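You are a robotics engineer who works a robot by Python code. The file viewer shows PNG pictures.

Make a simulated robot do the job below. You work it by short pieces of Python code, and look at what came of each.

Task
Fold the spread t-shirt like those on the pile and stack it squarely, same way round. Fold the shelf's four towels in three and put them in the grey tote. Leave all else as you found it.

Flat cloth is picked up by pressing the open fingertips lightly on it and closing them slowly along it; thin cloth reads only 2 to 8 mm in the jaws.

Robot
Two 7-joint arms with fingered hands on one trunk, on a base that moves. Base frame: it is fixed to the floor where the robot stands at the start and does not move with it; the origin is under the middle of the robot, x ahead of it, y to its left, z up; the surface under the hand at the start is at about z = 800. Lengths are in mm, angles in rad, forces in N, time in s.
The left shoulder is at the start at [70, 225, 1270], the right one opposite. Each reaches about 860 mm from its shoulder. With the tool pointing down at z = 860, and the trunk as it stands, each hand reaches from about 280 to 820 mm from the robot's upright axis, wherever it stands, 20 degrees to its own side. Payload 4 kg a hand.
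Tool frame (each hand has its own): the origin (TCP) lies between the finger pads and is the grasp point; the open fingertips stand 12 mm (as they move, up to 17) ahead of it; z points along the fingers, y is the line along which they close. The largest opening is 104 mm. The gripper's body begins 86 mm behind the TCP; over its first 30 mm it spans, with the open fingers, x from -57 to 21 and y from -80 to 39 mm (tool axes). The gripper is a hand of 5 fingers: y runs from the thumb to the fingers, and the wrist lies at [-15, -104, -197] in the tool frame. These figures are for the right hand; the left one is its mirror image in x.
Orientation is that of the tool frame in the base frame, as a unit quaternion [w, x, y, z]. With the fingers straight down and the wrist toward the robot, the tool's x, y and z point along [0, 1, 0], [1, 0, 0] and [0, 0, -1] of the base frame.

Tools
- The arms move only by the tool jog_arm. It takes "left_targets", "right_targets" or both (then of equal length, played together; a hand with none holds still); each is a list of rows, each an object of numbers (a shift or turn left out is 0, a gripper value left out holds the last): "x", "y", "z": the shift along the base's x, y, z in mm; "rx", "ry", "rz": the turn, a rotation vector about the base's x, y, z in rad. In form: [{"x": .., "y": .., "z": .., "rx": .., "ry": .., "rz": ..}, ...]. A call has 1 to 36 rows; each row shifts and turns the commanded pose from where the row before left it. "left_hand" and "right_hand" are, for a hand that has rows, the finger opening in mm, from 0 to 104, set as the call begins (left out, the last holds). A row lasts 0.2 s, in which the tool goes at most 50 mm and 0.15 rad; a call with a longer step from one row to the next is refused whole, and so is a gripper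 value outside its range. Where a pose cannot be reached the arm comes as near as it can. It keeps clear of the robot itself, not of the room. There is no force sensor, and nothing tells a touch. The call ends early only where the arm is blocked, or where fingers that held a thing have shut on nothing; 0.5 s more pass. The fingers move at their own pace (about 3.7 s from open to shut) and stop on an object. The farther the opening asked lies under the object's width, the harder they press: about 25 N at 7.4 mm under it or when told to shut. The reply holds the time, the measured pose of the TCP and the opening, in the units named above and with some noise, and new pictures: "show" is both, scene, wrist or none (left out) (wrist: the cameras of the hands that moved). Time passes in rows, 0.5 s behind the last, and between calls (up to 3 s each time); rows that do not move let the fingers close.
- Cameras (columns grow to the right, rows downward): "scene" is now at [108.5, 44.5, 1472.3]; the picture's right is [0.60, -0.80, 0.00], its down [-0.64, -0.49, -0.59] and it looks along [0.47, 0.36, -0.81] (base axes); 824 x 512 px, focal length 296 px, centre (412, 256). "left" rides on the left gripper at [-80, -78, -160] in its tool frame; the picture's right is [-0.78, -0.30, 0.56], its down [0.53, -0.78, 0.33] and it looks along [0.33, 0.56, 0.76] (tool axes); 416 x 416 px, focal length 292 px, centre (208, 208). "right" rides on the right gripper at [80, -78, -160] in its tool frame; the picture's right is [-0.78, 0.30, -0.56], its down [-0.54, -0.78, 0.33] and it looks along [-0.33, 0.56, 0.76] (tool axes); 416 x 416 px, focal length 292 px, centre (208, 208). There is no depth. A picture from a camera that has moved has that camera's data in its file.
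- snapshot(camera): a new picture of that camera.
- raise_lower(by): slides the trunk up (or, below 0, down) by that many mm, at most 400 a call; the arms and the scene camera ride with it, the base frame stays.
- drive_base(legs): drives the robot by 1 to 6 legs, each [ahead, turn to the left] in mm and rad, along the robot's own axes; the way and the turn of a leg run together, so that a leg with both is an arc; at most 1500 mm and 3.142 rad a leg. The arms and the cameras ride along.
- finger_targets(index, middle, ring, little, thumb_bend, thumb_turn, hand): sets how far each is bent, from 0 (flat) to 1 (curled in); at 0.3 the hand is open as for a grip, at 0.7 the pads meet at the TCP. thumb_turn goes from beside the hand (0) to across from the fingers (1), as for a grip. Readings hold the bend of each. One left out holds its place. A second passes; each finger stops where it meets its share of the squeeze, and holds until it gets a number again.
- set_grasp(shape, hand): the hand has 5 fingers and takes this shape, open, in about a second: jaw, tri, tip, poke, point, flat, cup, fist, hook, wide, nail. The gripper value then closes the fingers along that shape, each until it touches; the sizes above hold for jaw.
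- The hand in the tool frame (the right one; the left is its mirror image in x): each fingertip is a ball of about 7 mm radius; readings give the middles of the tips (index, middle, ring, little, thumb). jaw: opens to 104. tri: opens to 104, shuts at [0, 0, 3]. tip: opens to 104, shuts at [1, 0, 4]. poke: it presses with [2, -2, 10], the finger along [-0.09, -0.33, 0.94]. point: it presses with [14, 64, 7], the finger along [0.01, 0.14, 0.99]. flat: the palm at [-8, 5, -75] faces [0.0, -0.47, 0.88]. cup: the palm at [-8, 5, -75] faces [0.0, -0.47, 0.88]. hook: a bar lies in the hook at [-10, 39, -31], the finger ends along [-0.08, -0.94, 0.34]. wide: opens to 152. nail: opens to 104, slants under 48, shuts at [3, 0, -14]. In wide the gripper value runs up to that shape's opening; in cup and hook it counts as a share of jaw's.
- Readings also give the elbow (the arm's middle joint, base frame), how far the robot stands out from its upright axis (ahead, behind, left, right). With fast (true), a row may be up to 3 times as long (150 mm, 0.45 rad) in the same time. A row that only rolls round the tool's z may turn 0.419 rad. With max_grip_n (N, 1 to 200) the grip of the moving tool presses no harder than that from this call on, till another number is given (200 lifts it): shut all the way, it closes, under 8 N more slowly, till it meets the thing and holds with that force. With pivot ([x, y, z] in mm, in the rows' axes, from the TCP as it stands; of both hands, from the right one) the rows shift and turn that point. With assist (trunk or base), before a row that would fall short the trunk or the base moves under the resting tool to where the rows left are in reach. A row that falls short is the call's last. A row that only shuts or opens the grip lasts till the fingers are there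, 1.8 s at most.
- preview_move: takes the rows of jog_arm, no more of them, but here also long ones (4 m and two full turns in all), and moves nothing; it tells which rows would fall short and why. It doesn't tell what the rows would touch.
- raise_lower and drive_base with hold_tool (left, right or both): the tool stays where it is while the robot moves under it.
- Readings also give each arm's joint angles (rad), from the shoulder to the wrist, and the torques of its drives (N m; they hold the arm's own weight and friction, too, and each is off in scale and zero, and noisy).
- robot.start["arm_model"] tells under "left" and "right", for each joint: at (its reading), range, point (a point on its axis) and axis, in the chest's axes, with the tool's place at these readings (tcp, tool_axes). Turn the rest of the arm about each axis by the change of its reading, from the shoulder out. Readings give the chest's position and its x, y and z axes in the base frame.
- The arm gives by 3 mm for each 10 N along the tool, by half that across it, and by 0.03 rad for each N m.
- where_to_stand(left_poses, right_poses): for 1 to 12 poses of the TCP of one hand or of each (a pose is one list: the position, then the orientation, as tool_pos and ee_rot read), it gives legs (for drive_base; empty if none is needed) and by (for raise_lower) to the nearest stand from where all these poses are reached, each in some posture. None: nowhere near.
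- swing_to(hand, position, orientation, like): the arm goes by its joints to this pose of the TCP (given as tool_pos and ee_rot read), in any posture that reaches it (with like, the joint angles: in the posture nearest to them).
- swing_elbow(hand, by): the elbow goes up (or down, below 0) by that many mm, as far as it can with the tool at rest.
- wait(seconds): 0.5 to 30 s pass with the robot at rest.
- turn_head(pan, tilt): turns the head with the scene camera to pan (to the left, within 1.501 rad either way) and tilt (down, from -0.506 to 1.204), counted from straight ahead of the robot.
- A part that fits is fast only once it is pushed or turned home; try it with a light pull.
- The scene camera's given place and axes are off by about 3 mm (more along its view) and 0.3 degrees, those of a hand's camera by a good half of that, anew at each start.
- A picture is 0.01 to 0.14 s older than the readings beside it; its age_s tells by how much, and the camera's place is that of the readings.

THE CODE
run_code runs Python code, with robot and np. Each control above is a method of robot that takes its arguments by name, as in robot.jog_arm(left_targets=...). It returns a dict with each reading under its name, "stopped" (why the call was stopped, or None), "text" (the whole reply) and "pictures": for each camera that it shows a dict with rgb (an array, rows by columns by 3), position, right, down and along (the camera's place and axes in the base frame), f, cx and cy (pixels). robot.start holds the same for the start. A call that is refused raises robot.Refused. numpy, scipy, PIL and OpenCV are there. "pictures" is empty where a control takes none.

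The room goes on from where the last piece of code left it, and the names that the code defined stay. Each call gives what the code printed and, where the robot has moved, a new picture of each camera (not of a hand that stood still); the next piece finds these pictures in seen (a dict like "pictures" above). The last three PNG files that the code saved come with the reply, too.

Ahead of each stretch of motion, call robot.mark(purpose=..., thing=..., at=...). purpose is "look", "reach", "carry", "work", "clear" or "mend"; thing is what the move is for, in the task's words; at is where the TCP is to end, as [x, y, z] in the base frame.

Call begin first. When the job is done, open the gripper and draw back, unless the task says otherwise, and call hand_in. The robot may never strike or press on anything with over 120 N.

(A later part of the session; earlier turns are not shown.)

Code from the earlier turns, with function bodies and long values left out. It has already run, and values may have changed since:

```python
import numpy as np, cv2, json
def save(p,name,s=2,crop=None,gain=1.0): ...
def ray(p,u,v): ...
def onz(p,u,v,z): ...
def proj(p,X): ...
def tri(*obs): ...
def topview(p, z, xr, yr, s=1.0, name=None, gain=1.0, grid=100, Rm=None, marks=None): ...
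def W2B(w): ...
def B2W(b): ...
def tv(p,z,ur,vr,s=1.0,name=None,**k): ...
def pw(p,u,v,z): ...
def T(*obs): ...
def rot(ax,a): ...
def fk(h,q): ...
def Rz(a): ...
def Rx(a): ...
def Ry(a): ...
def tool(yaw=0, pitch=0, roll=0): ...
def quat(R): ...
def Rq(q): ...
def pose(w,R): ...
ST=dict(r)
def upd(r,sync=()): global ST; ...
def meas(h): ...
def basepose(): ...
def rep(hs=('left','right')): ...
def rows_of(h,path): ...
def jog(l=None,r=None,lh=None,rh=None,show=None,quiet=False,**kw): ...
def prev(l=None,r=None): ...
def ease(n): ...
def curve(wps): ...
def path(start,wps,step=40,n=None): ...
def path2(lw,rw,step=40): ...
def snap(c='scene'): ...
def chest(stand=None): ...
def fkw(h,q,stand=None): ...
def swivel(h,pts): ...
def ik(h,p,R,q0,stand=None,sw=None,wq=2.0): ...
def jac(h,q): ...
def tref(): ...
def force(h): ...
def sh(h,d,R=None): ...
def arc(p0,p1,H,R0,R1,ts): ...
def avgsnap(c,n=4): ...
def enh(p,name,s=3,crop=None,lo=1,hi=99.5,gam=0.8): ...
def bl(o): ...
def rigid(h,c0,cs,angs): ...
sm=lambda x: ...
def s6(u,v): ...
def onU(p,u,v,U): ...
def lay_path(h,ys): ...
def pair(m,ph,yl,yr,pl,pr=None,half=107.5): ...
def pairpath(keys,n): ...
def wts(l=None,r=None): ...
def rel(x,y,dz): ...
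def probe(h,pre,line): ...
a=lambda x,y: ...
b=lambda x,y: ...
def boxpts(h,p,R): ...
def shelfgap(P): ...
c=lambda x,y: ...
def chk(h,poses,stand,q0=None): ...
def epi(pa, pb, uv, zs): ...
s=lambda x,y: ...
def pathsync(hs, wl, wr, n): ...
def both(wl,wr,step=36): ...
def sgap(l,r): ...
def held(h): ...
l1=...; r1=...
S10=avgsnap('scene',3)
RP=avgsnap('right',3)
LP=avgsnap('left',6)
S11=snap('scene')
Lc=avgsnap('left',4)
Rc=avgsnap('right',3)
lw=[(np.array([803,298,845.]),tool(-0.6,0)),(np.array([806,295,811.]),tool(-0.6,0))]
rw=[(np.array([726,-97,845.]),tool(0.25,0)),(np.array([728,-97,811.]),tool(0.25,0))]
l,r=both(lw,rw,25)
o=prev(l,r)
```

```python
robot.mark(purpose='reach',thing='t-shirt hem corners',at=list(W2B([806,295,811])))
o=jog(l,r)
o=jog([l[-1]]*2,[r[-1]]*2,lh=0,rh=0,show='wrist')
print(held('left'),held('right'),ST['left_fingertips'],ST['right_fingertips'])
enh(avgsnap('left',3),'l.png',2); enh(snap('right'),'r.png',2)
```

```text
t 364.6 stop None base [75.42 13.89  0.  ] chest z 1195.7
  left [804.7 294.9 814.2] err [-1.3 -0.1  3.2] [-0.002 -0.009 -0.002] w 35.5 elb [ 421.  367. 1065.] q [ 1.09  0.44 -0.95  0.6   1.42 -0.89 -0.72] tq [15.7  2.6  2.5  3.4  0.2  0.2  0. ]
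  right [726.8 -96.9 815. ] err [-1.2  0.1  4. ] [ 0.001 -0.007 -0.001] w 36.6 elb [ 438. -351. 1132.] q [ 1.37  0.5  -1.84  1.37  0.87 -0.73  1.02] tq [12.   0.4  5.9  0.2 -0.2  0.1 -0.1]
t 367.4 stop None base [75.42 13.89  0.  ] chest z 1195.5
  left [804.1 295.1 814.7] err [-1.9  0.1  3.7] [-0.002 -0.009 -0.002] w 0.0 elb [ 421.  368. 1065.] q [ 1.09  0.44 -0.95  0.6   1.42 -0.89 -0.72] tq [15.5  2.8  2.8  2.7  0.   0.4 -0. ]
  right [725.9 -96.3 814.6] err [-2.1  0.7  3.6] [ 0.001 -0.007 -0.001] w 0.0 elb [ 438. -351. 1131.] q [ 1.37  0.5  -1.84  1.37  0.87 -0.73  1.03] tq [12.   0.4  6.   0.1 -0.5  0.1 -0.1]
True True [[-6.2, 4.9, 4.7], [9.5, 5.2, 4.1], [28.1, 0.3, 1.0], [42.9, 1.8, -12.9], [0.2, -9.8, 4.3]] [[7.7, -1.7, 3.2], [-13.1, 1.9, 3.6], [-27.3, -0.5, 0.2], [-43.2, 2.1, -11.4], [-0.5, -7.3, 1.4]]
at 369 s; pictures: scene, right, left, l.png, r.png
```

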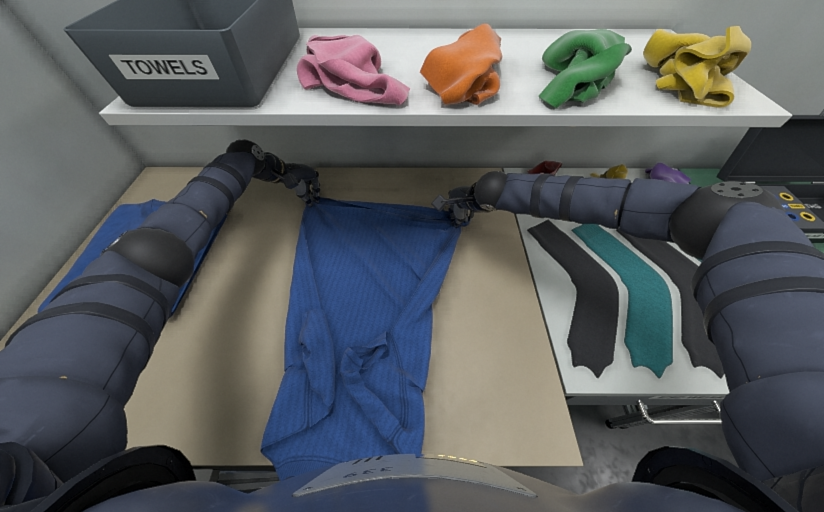

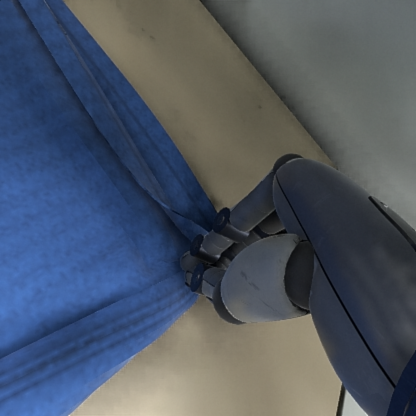

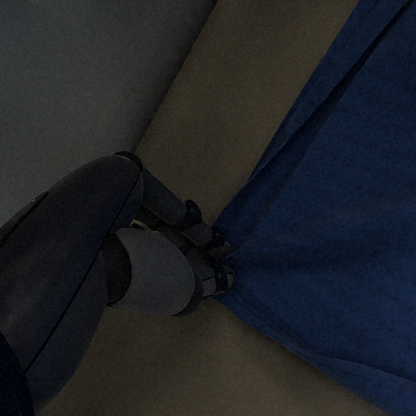

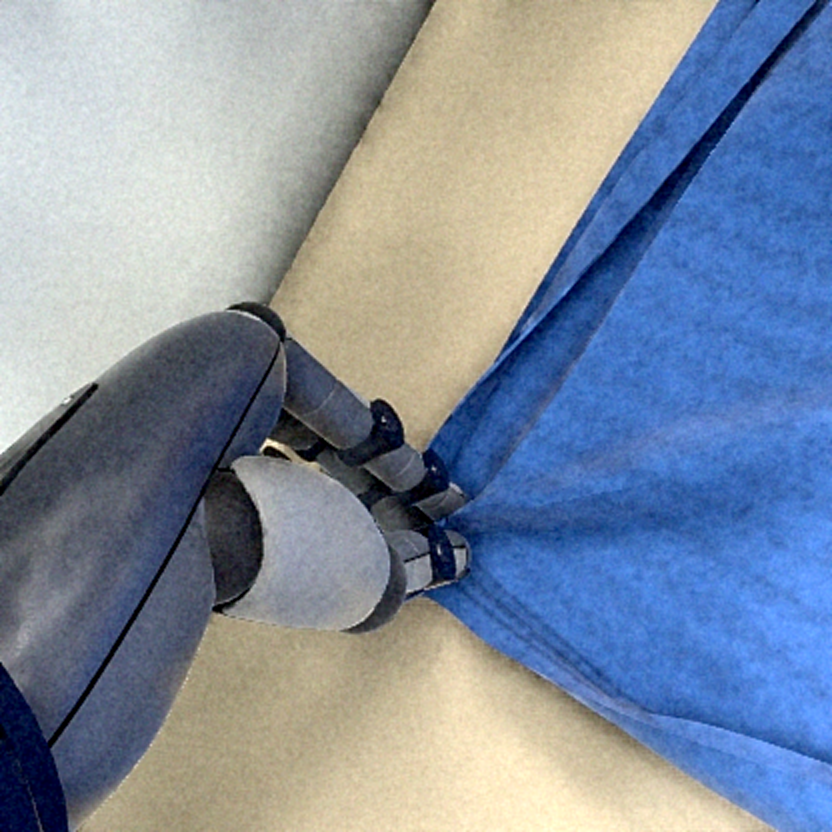

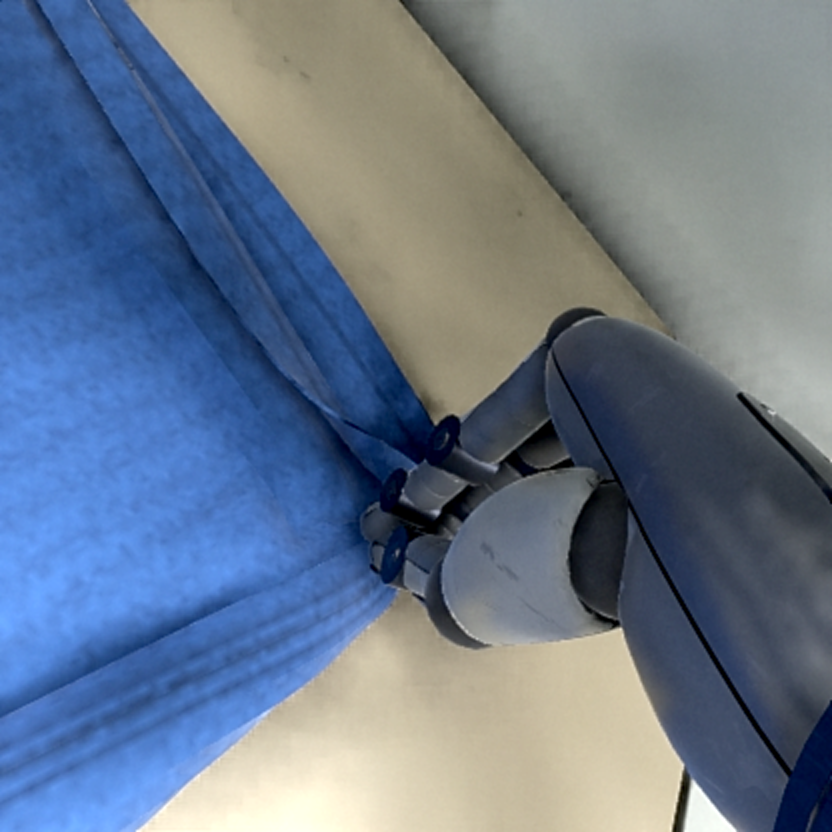

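```python
robot.mark(purpose='work',thing='t-shirt hem',at=list(W2B([825,280,838])))
lw=[(np.array([808,294,830.]),tool(-0.6,0.05)),(np.array([826,276,840.]),tool(-0.5,0.25))]
rw=[(np.array([734,-102,830.]),tool(0.25,0.05)),(np.array([778,-140,840.]),tool(0.2,0.25))]
l,r=both(lw,rw,18); print(len(l),sgap(l,r)); o=prev(l,r)
if 'every row' in o['text']:
    o=jog(l,r)
    print(held('left'),held('right'),ST['left_fingertips'],ST['right_fingertips'])
    S=snap('scene'); tv(S,803,(120,980),(-300,500),1.2,'tv.png',grid=50)
    enh(avgsnap('left',3),'l.png',2); enh(snap('right'),'r.png',2)
```

```text
6 [110, 101, 101, 103, 107, 109]
every row is in reach
left fingertips at the last pose, as now bent (base frame): [[658.0, 567.0, 837.0], [659.0, 584.0, 838.0], [657.0, 602.0, 840.0], [656.0, 618.0, 853.0], [644.0, 576.0, 835.0]]
right fingertips at the last pose, as now bent (base frame): [[768.0, 178.0, 838.0], [780.0, 164.0, 838.0], [786.0, 150.0, 841.0], [794.0, 137.0, 853.0], [767.0, 169.0, 838.0]]
t 371.1 stop None base [75.42 13.89  0.  ] chest z 1195.5
  left [824.8 275.9 841.4] err [-1.2 -0.1  1.4] [-0.004  0.     0.004] w 0.0 elb [ 393.  397. 1043.] q [ 0.98  0.53 -0.88  0.86  1.39 -0.66 -0.55] tq [17.3  4.2  4.6  4.3  0.4  0.8 -0.1]
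  right [ 776.6 -140.2  840.8] err [-1.4 -0.2  0.8] [ 0.004 -0.001 -0.001] w 0.0 elb [ 418. -381. 1117.] q [ 1.3   0.61 -1.74  1.36  0.52 -0.61  1.21] tq [14.   1.3  7.7  0.6 -0.4  0.4 -0.1]
True True [[-6.2, 4.9, 4.7], [9.5, 5.2, 4.1], [27.4, 0.4, 1.5], [42.9, 1.8, -12.9], [0.2, -9.8, 4.3]] [[5.6, 0.3, 2.8], [-13.1, 1.9, 3.6], [-27.3, -0.5, 0.2], [-43.2, 2.1, -11.4], [-0.3, -6.4, 2.1]]
at 372 s; pictures: scene, right, left, tv.png, l.png, r.png
```

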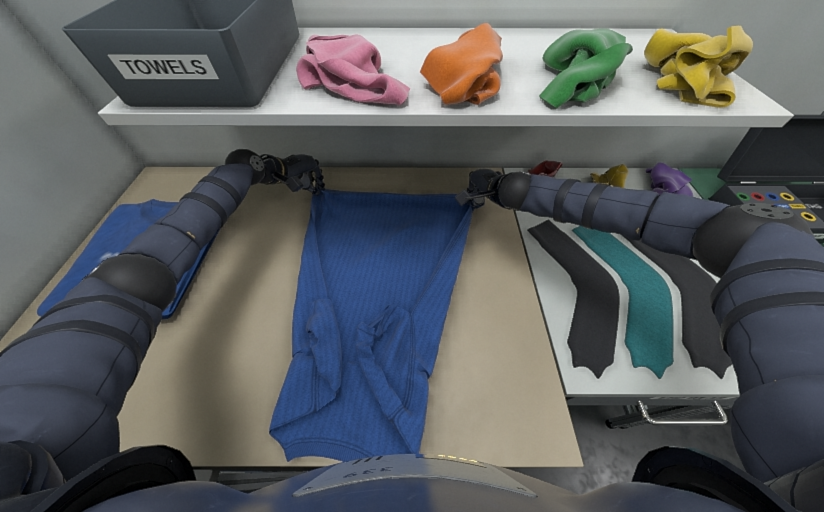

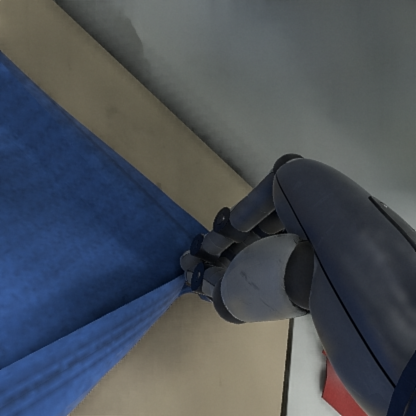

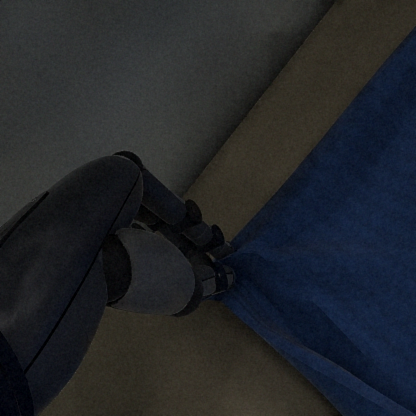

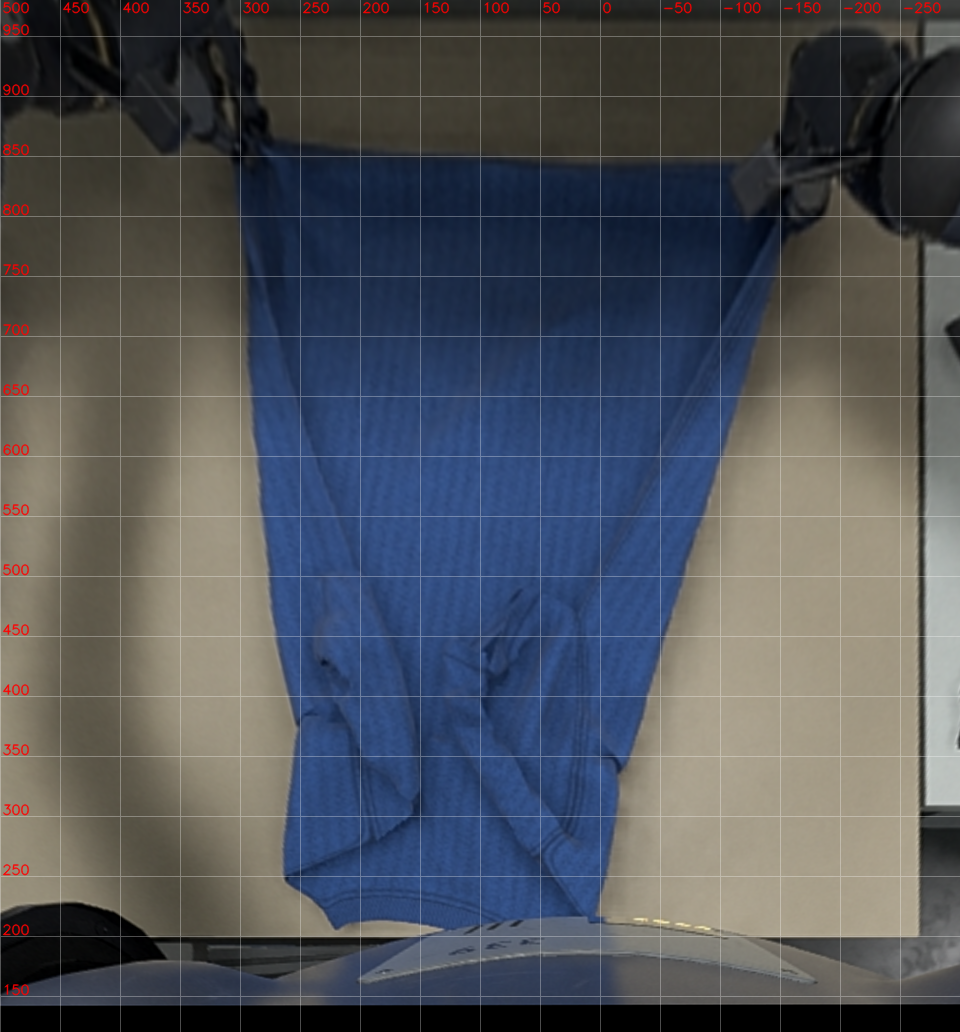

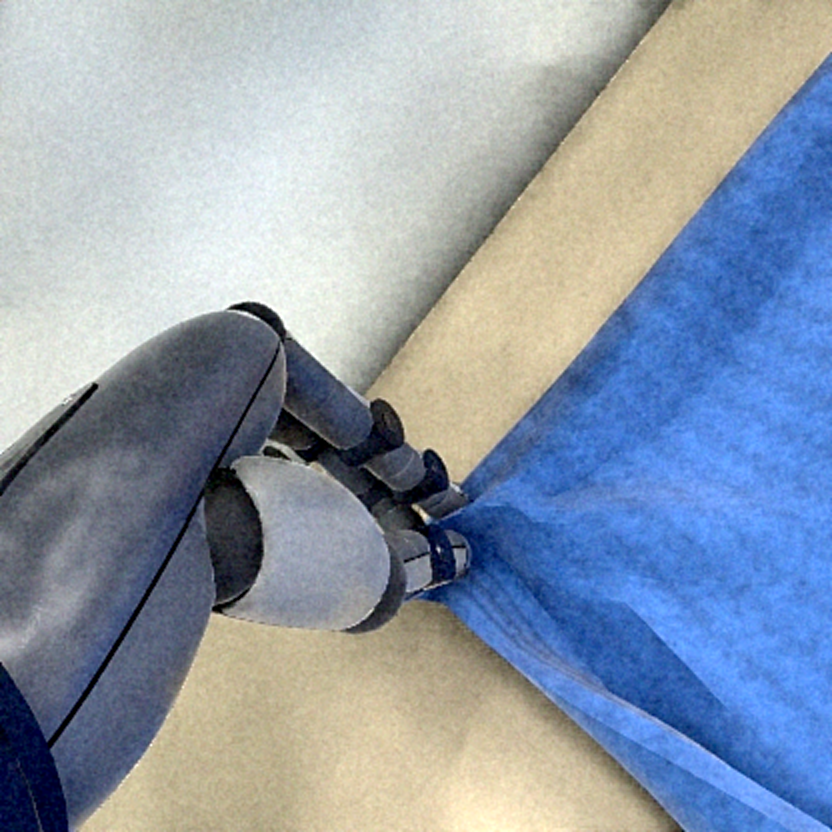

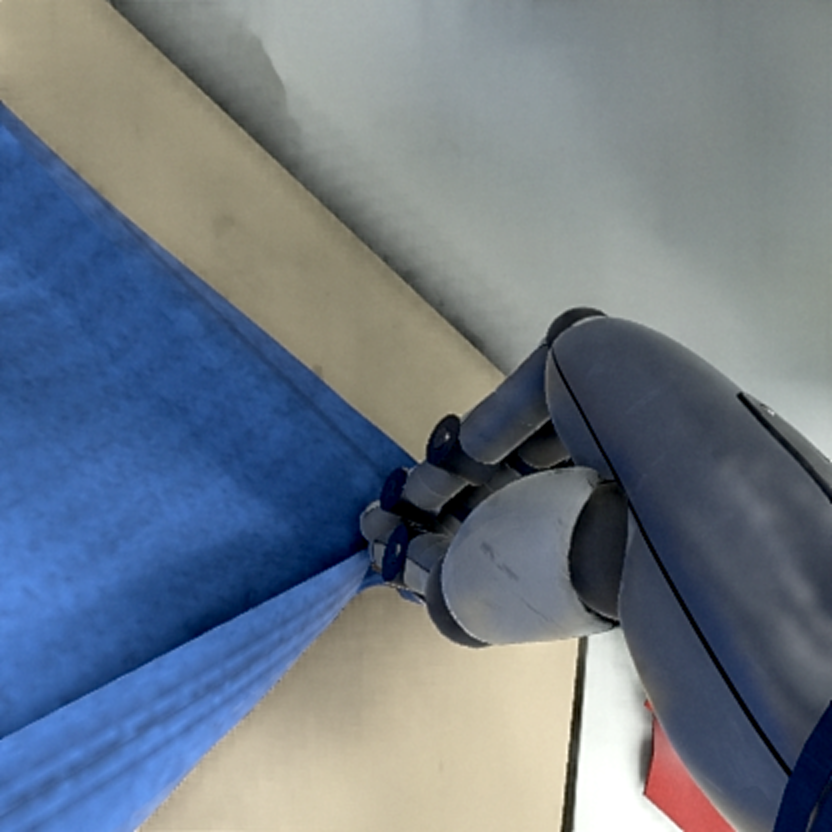

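```python
ya=np.radians(-6.5); A=np.array([np.cos(ya),np.sin(ya),0]); N=np.array([-np.sin(ya),np.cos(ya),0]); C=np.array([802,68,0.])
def PP(al,n,z): return C+A*al+N*n+np.array([0,0,z])
seq=[(4,188,866,0.55,0.35),(10,142,884,0.65,0.55),(14,98,864,0.75,0.62),(14,72,828,0.8,0.62)]
lw=[(PP(al,n,z),tool(-yl,0.25)) for al,n,z,yl,yr in seq]
rw=[(PP(al,-n,z),tool(yr,0.25)) for al,n,z,yl,yr in seq]
l,r=both(lw,rw,22); print(len(l),sgap(l,r),l[-1][0],r[-1][0]); o=prev(l,r)
from scipy.spatial.distance import cdist
print([round(cdist(boxpts('left',*a_),boxpts('right',*b_)).min()) for a_,b_ in zip(l,r)])
```

```text
12 [105, 96, 86, 78, 71, 66, 66, 74, 86, 100, 115, 121] [824.06063737 137.95232862 828.        ] [807.75937459  -5.1220186  828.        ]
every row is in reach
left fingertips at the last pose, as now bent (base frame): [[707.0, 438.0, 826.0], [714.0, 454.0, 826.0], [716.0, 472.0, 828.0], [720.0, 487.0, 841.0], [696.0, 450.0, 823.0]]
right fingertips at the last pose, as now bent (base frame): [[741.0, 312.0, 826.0], [758.0, 304.0, 826.0], [768.0, 294.0, 829.0], [781.0, 285.0, 841.0], [744.0, 303.0, 826.0]]
[347, 333, 312, 288, 259, 227, 193, 152, 116, 89, 71, 65]
at 372 s; pictures: scene
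```

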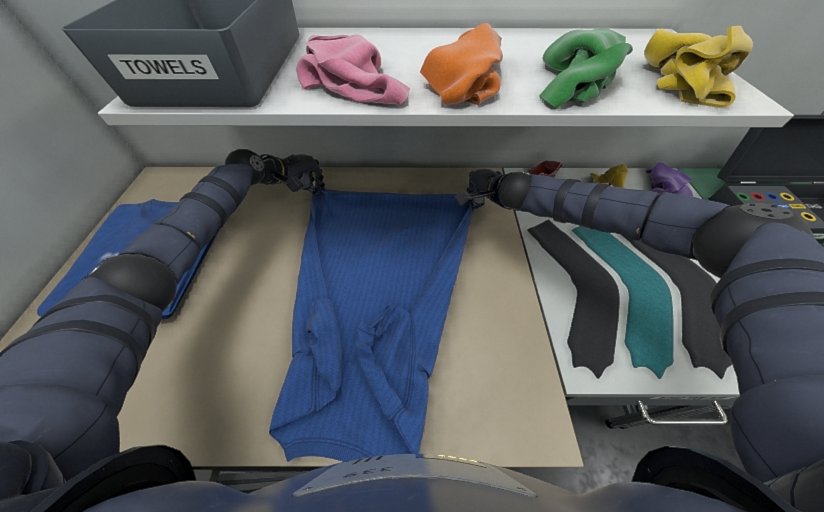

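```python
robot.mark(purpose='work',thing='t-shirt side flaps',at=list(W2B(l[-1][0])))
o=jog(l,r)
print(held('left'),held('right'))
S=snap('scene'); tv(S,803,(120,980),(-300,500),1.2,'tv.png',grid=50)
enh(avgsnap('left',3),'l.png',2); enh(snap('right'),'r.png',2)
```

```text
t 374.6 stop None base [75.42 13.89  0.  ] chest z 1195.2
  left [822.9 138.3 829.9] err [-1.2  0.3  1.9] [ 0.001 -0.006  0.004] w 0.0 elb [ 428.  319. 1042.] q [ 1.03  0.28 -0.9   0.68  1.51 -0.74 -0.86] tq [17.6  1.2  3.1  4.7  0.4  0.5  0. ]
  right [806.7  -5.4 829.3] err [-1.1 -0.3  1.3] [ 0.001 -0.006 -0.002] w 0.0 elb [ 466. -266. 1132.] q [ 1.4   0.23 -2.    0.92  1.44 -0.21  0.33] tq [15.6  0.2  5.8 -0.6 -0.2  1.1 -0. ]
True True
at 375 s; pictures: scene, right, left, tv.png, l.png, r.png
```

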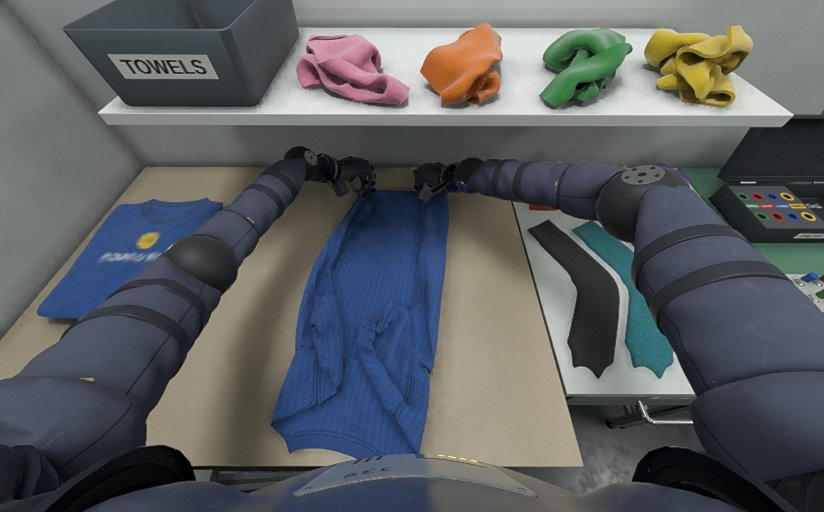

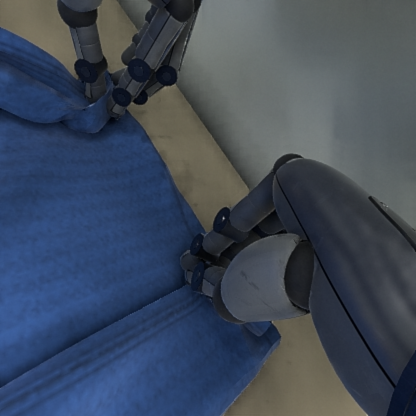

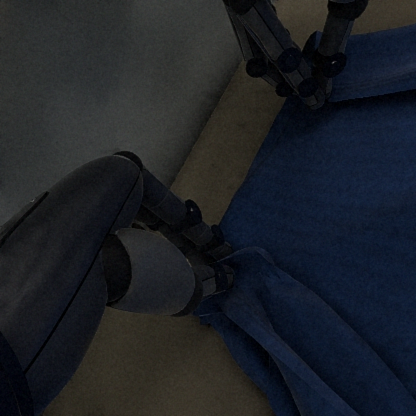

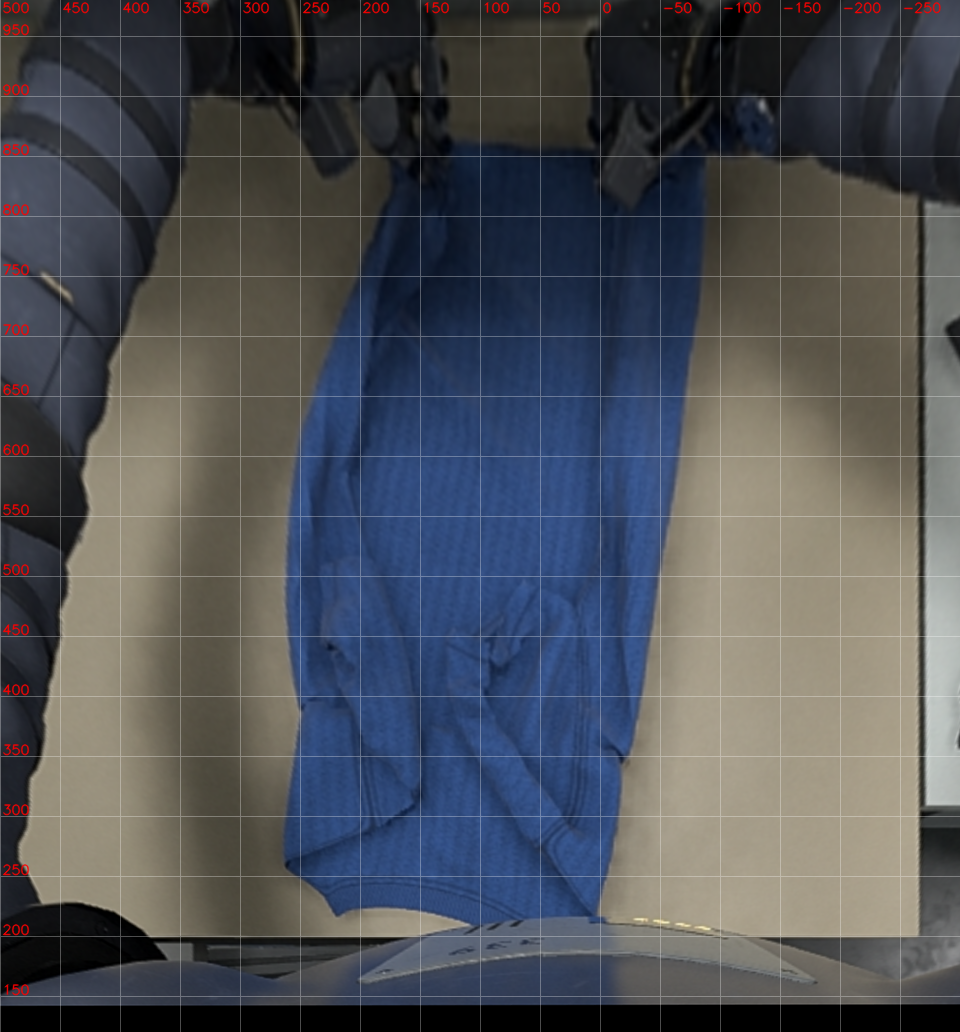

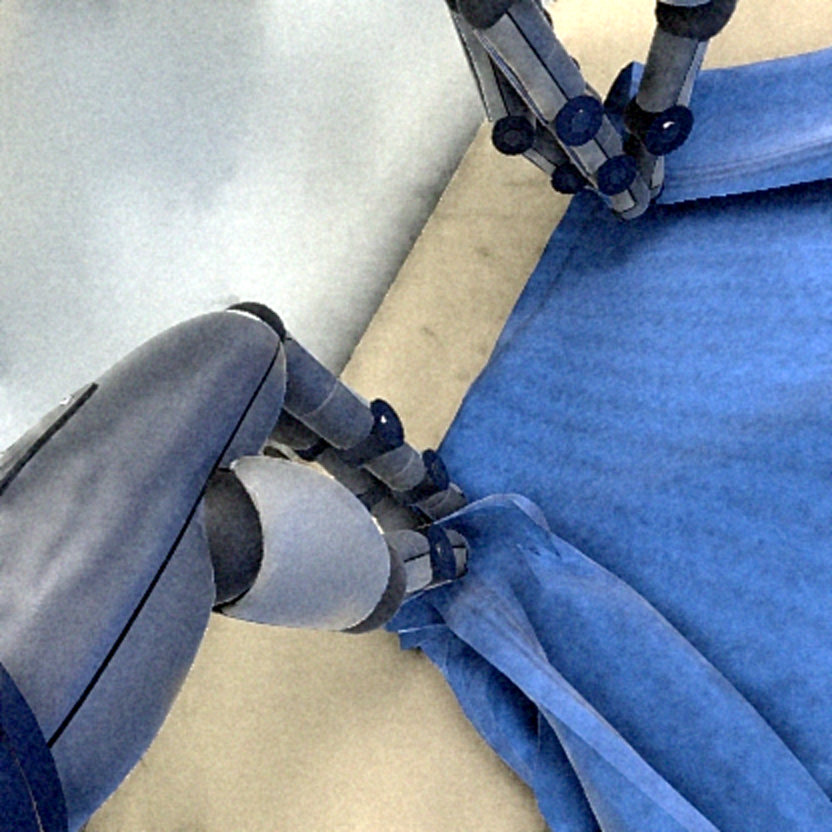

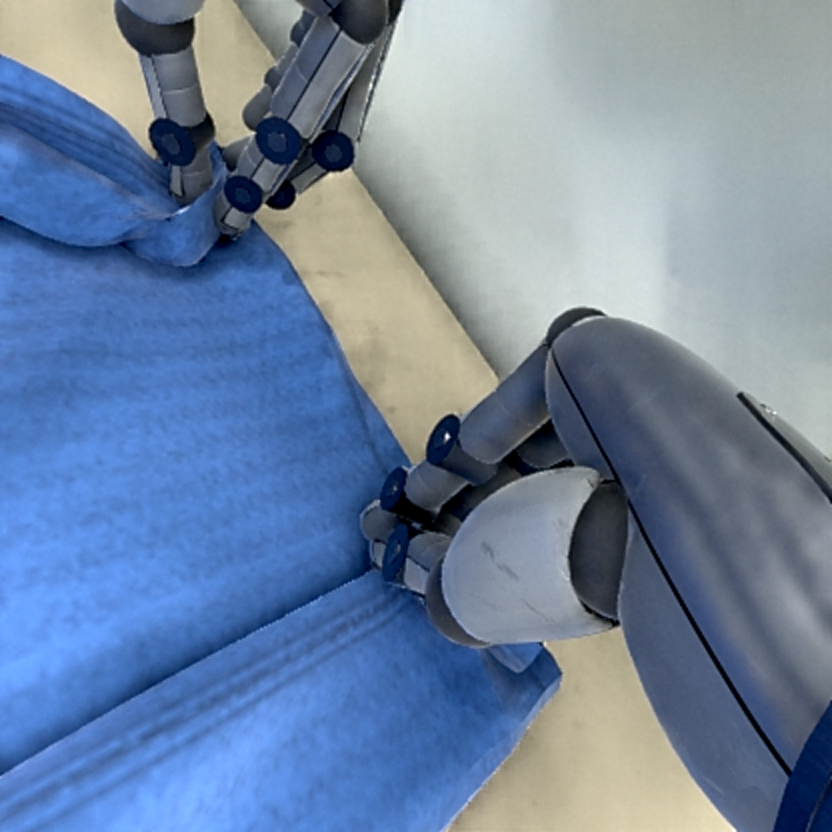

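```python
Sa=avgsnap('scene',4)
enh(Sa,'z.png',5,crop=(260,170,470,470))
tv(Sa,805,(200,900),(-120,300),2.0,'tv.png',grid=50,gain=1.6)
```

```text
at 375 s; pictures: z.png, tv.png
```

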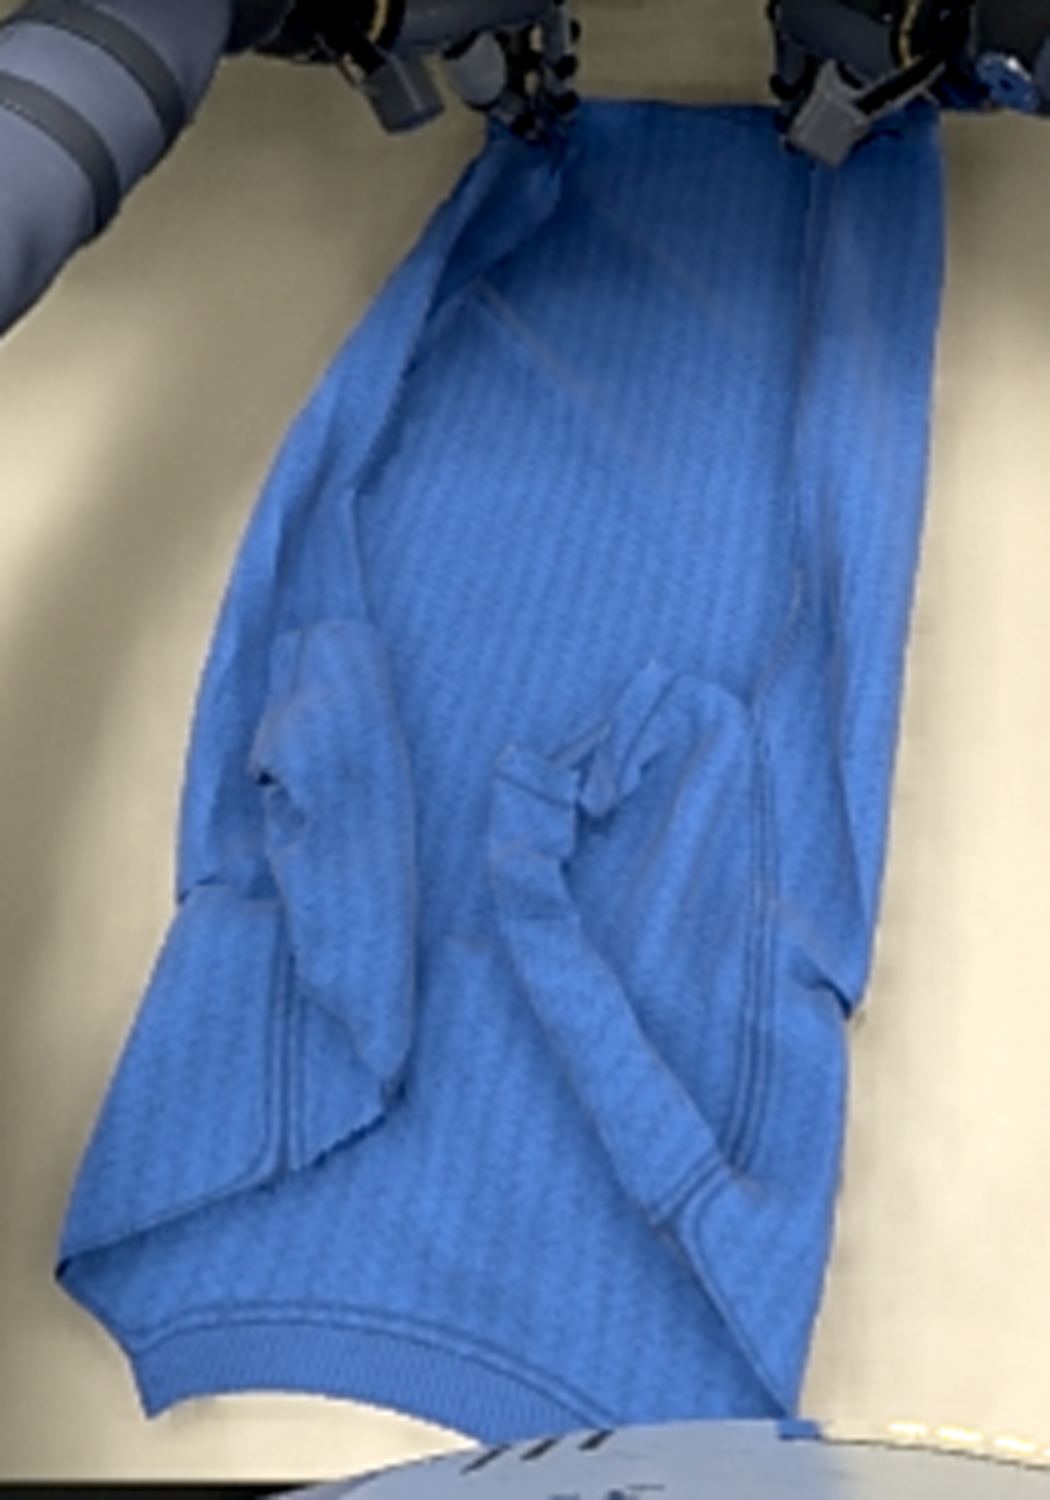

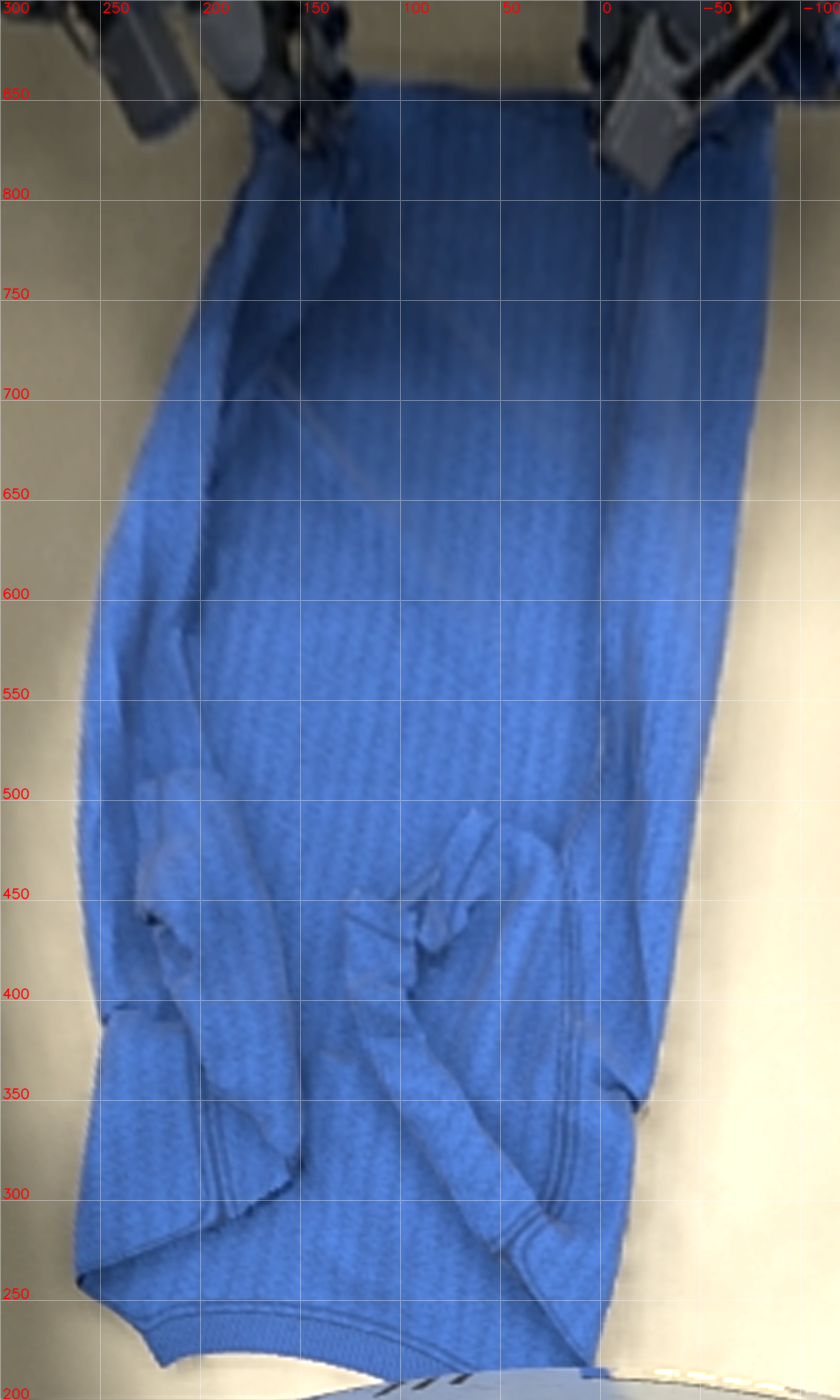

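```python
lw=[(np.array([822,142,846.]),tool(-0.75,0.25,-0.1)),(np.array([822,136,866.]),tool(-0.65,0.25,-0.35)),(np.array([820,108,858.]),tool(-0.6,0.25,-0.6)),(np.array([818,92,836.]),tool(-0.6,0.25,-0.7))]
rw=[(np.array([808,0,826.]),tool(0.62,0.25)),(np.array([809,0,838.]),tool(0.6,0.25)),(np.array([806,-40,868.]),tool(0.45,0.2,-0.1)),(np.array([800,-95,885.]),tool(0.35,0.2,-0.2))]
l,r=both(lw,rw,14); print(len(l),sgap(l,r)); o=prev(l,r)
print([round(cdist(boxpts('left',*a_),boxpts('right',*b_)).min()) for a_,b_ in zip(l,r)])
print([ (l[i][0]+l[i][1]@np.array([15,-104,-197])).round() for i in (0,-1)],[ (r[i][0]+r[i][1]@np.array([-15,-104,-197])).round() for i in (0,-1)])
```

```text
21 [118, 110, 102, 95, 89, 84, 80, 76, 74, 74, 75, 76, 79, 82, 80, 74, 70, 66, 62, 59, 58]
every row is in reach
left fingertips at the last pose, as now bent (base frame): [[722.0, 398.0, 830.0], [724.0, 410.0, 842.0], [721.0, 424.0, 854.0], [721.0, 427.0, 874.0], [709.0, 408.0, 832.0]]
right fingertips at the last pose, as now bent (base frame): [[769.0, 228.0, 884.0], [783.0, 216.0, 880.0], [791.0, 203.0, 881.0], [803.0, 190.0, 889.0], [770.0, 219.0, 883.0]]
[65, 64, 63, 62, 61, 60, 58, 55, 52, 48, 45, 44, 46, 51, 56, 60, 67, 73, 78, 84, 87]
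[array([728., 254., 996.]), array([641.,  98., 972.])] [array([ 695., -103.,  993.]), array([ 684., -189., 1051.])]
at 375 s; pictures: scene
```

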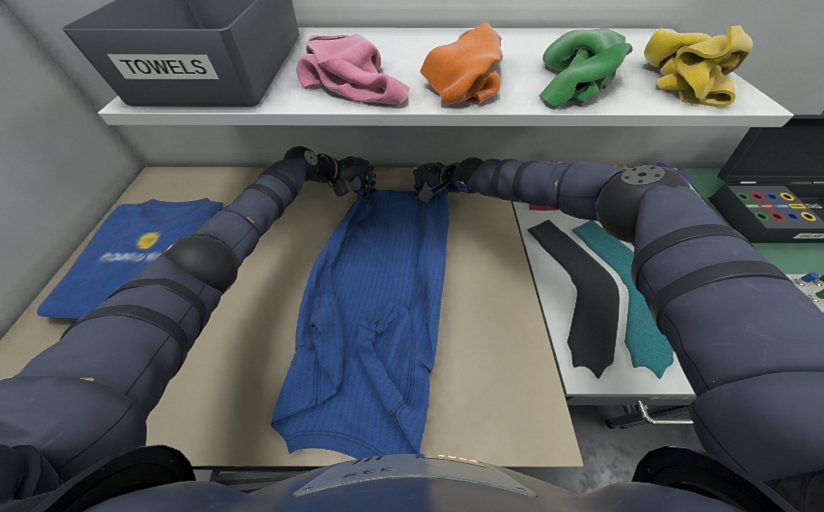

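```python
rw[-1]=(np.array([780,-70,885.]),tool(0.45,0.1,-0.1))
rw[-2]=(np.array([800,-35,868.]),tool(0.5,0.2,-0.05))
l,r=both(lw,rw,14)
g=[round(cdist(boxpts('left',*a_),boxpts('right',*b_)).min()) for a_,b_ in zip(l,r)]; print(g,min(sgap(l,r)))
if min(g)>25:
    robot.mark(purpose='work',thing='t-shirt left flap',at=list(W2B(l[-1][0])))
    o=jog(l,r,rh=34)
    print(held('left'))
    Sa=avgsnap('scene',3); tv(Sa,805,(200,900),(-120,300),1.6,'tv.png',grid=50,gain=1.6)
    enh(avgsnap('left',3),'l.png',2); enh(snap('right'),'r.png',2)
```

```text
[65, 64, 63, 62, 61, 59, 57, 54, 50, 46, 43, 42, 45, 48, 47, 51, 59, 59, 60] 49
t 378.9 stop None base [75.42 13.89  0.  ] chest z 1195.0
  left [816.3  92.4 836.9] err [-1.7  0.4  0.9] [-0.003 -0.002  0.001] w 0.0 elb [ 407.  305. 1005.] q [ 0.92  0.25 -1.14  1.15  0.01 -0.76  0.26] tq [16.5 -0.4  5.3  4.5 -0.5  0.6  0. ]
  right [779.1 -69.8 886.4] err [-0.9  0.2  1.4] [-0.    -0.005 -0.001] w 32.5 elb [ 452. -334. 1176.] q [ 1.53  0.45 -1.93  1.19  1.41 -0.48  0.52] tq [14.4 -0.4  7.4 -0.8 -0.2  0.8 -0.1]
True
at 381 s; pictures: scene, right, left, tv.png, l.png, r.png
```

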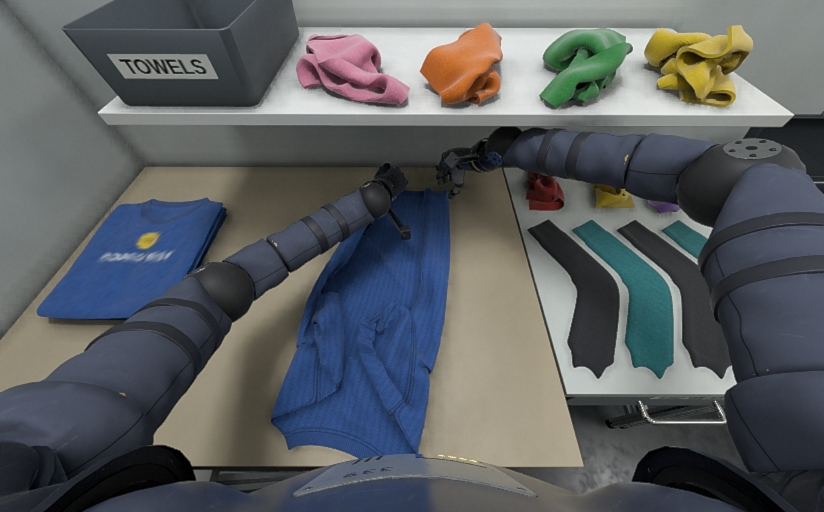

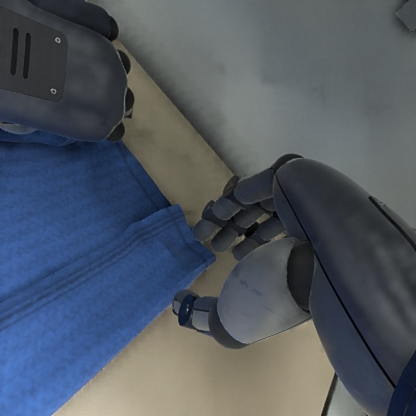

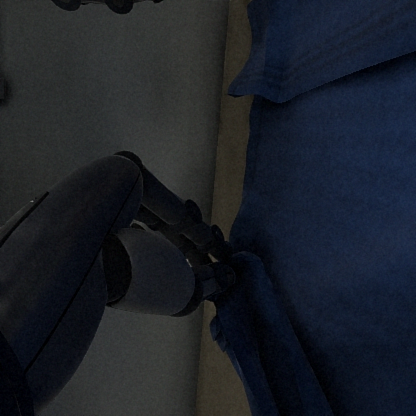

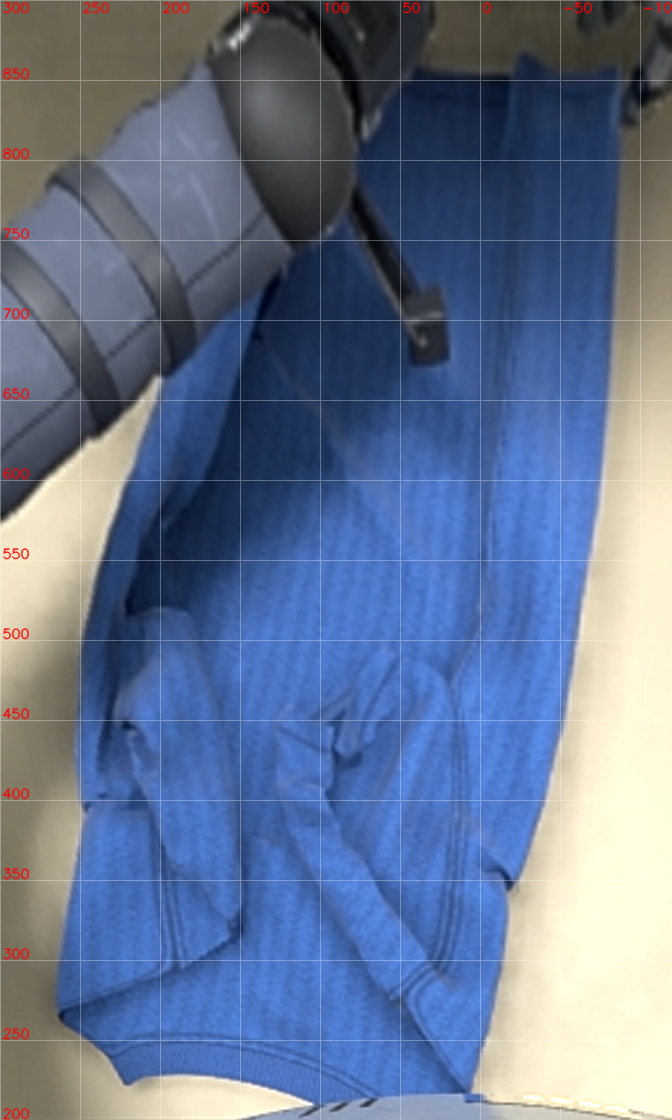

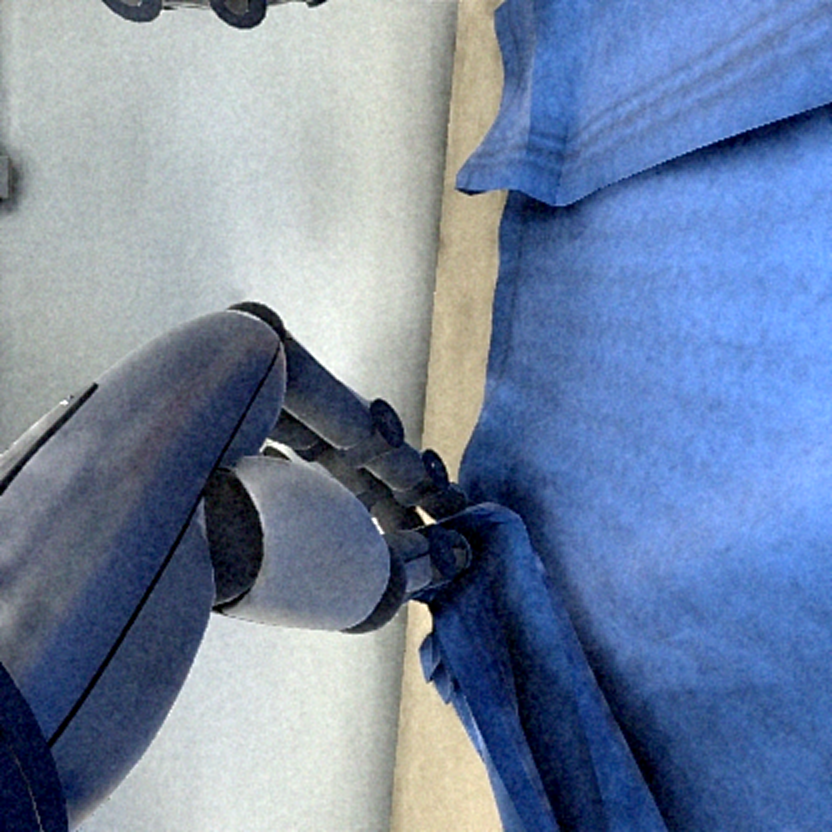

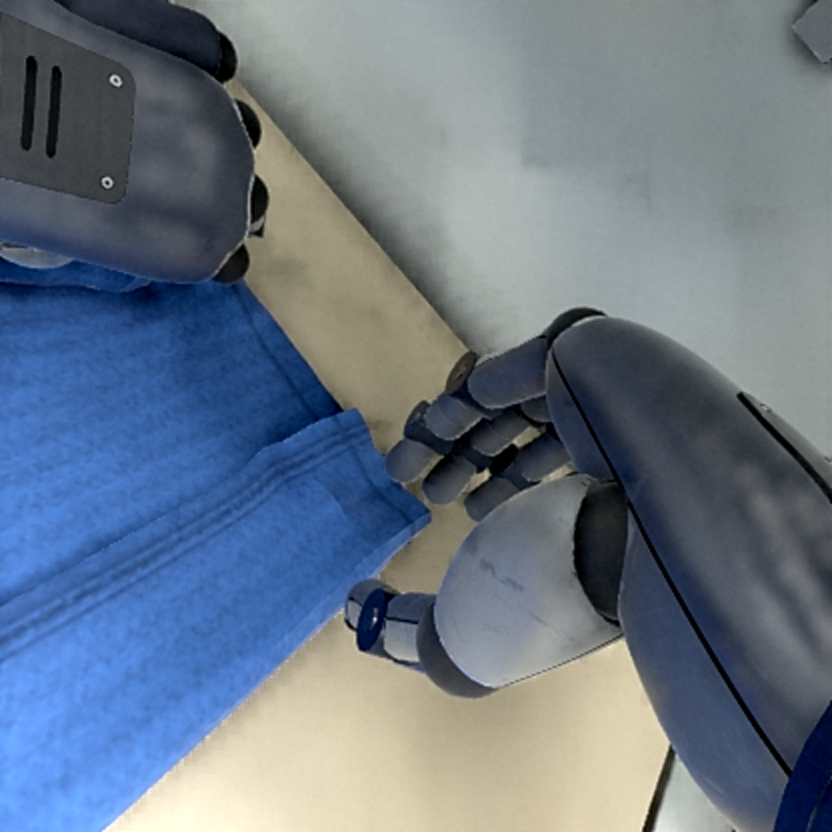

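```python
Lc=avgsnap('left',5)
enh(Lc,'l.png',4,crop=(170,200,416,416))
for uv in [(212,325),(222,355),(240,395),(252,415),(262,260),(333,415),(232,235),(252,100),(228,95),(280,103)]:
    print(uv,[pw(Lc,*uv,z).round() for z in (803,815)])
Sa=avgsnap('scene',4); enh(Sa,'z.png',5,crop=(260,150,470,470))
print(B2W(Lc['position']))
```

```text
(212, 325) [array([920., 196., 803.]), array([880., 174., 815.])]
(222, 355) [array([879., 204., 803.]), array([845., 180., 815.])]
(240, 395) [array([829., 204., 803.]), array([802., 180., 815.])]
(252, 415) [array([805., 199., 803.]), array([782., 177., 815.])]
(262, 260) [array([816.,  91., 803.]), array([791.,  84., 815.])]
(333, 415) [array([732., 133., 803.]), array([719., 119., 815.])]
(232, 235) [array([883.,  89., 803.]), array([849.,  82., 815.])]
(252, 100) [array([866., -25., 803.]), array([834., -17., 815.])]
(228, 95) [array([936., -45., 803.]), array([894., -34., 815.])]
(280, 103) [array([815., -13., 803.]), array([790.,  -6., 815.])]
[636.29932312  35.05297993 889.4       ]
at 387 s; pictures: l.png, z.png
```

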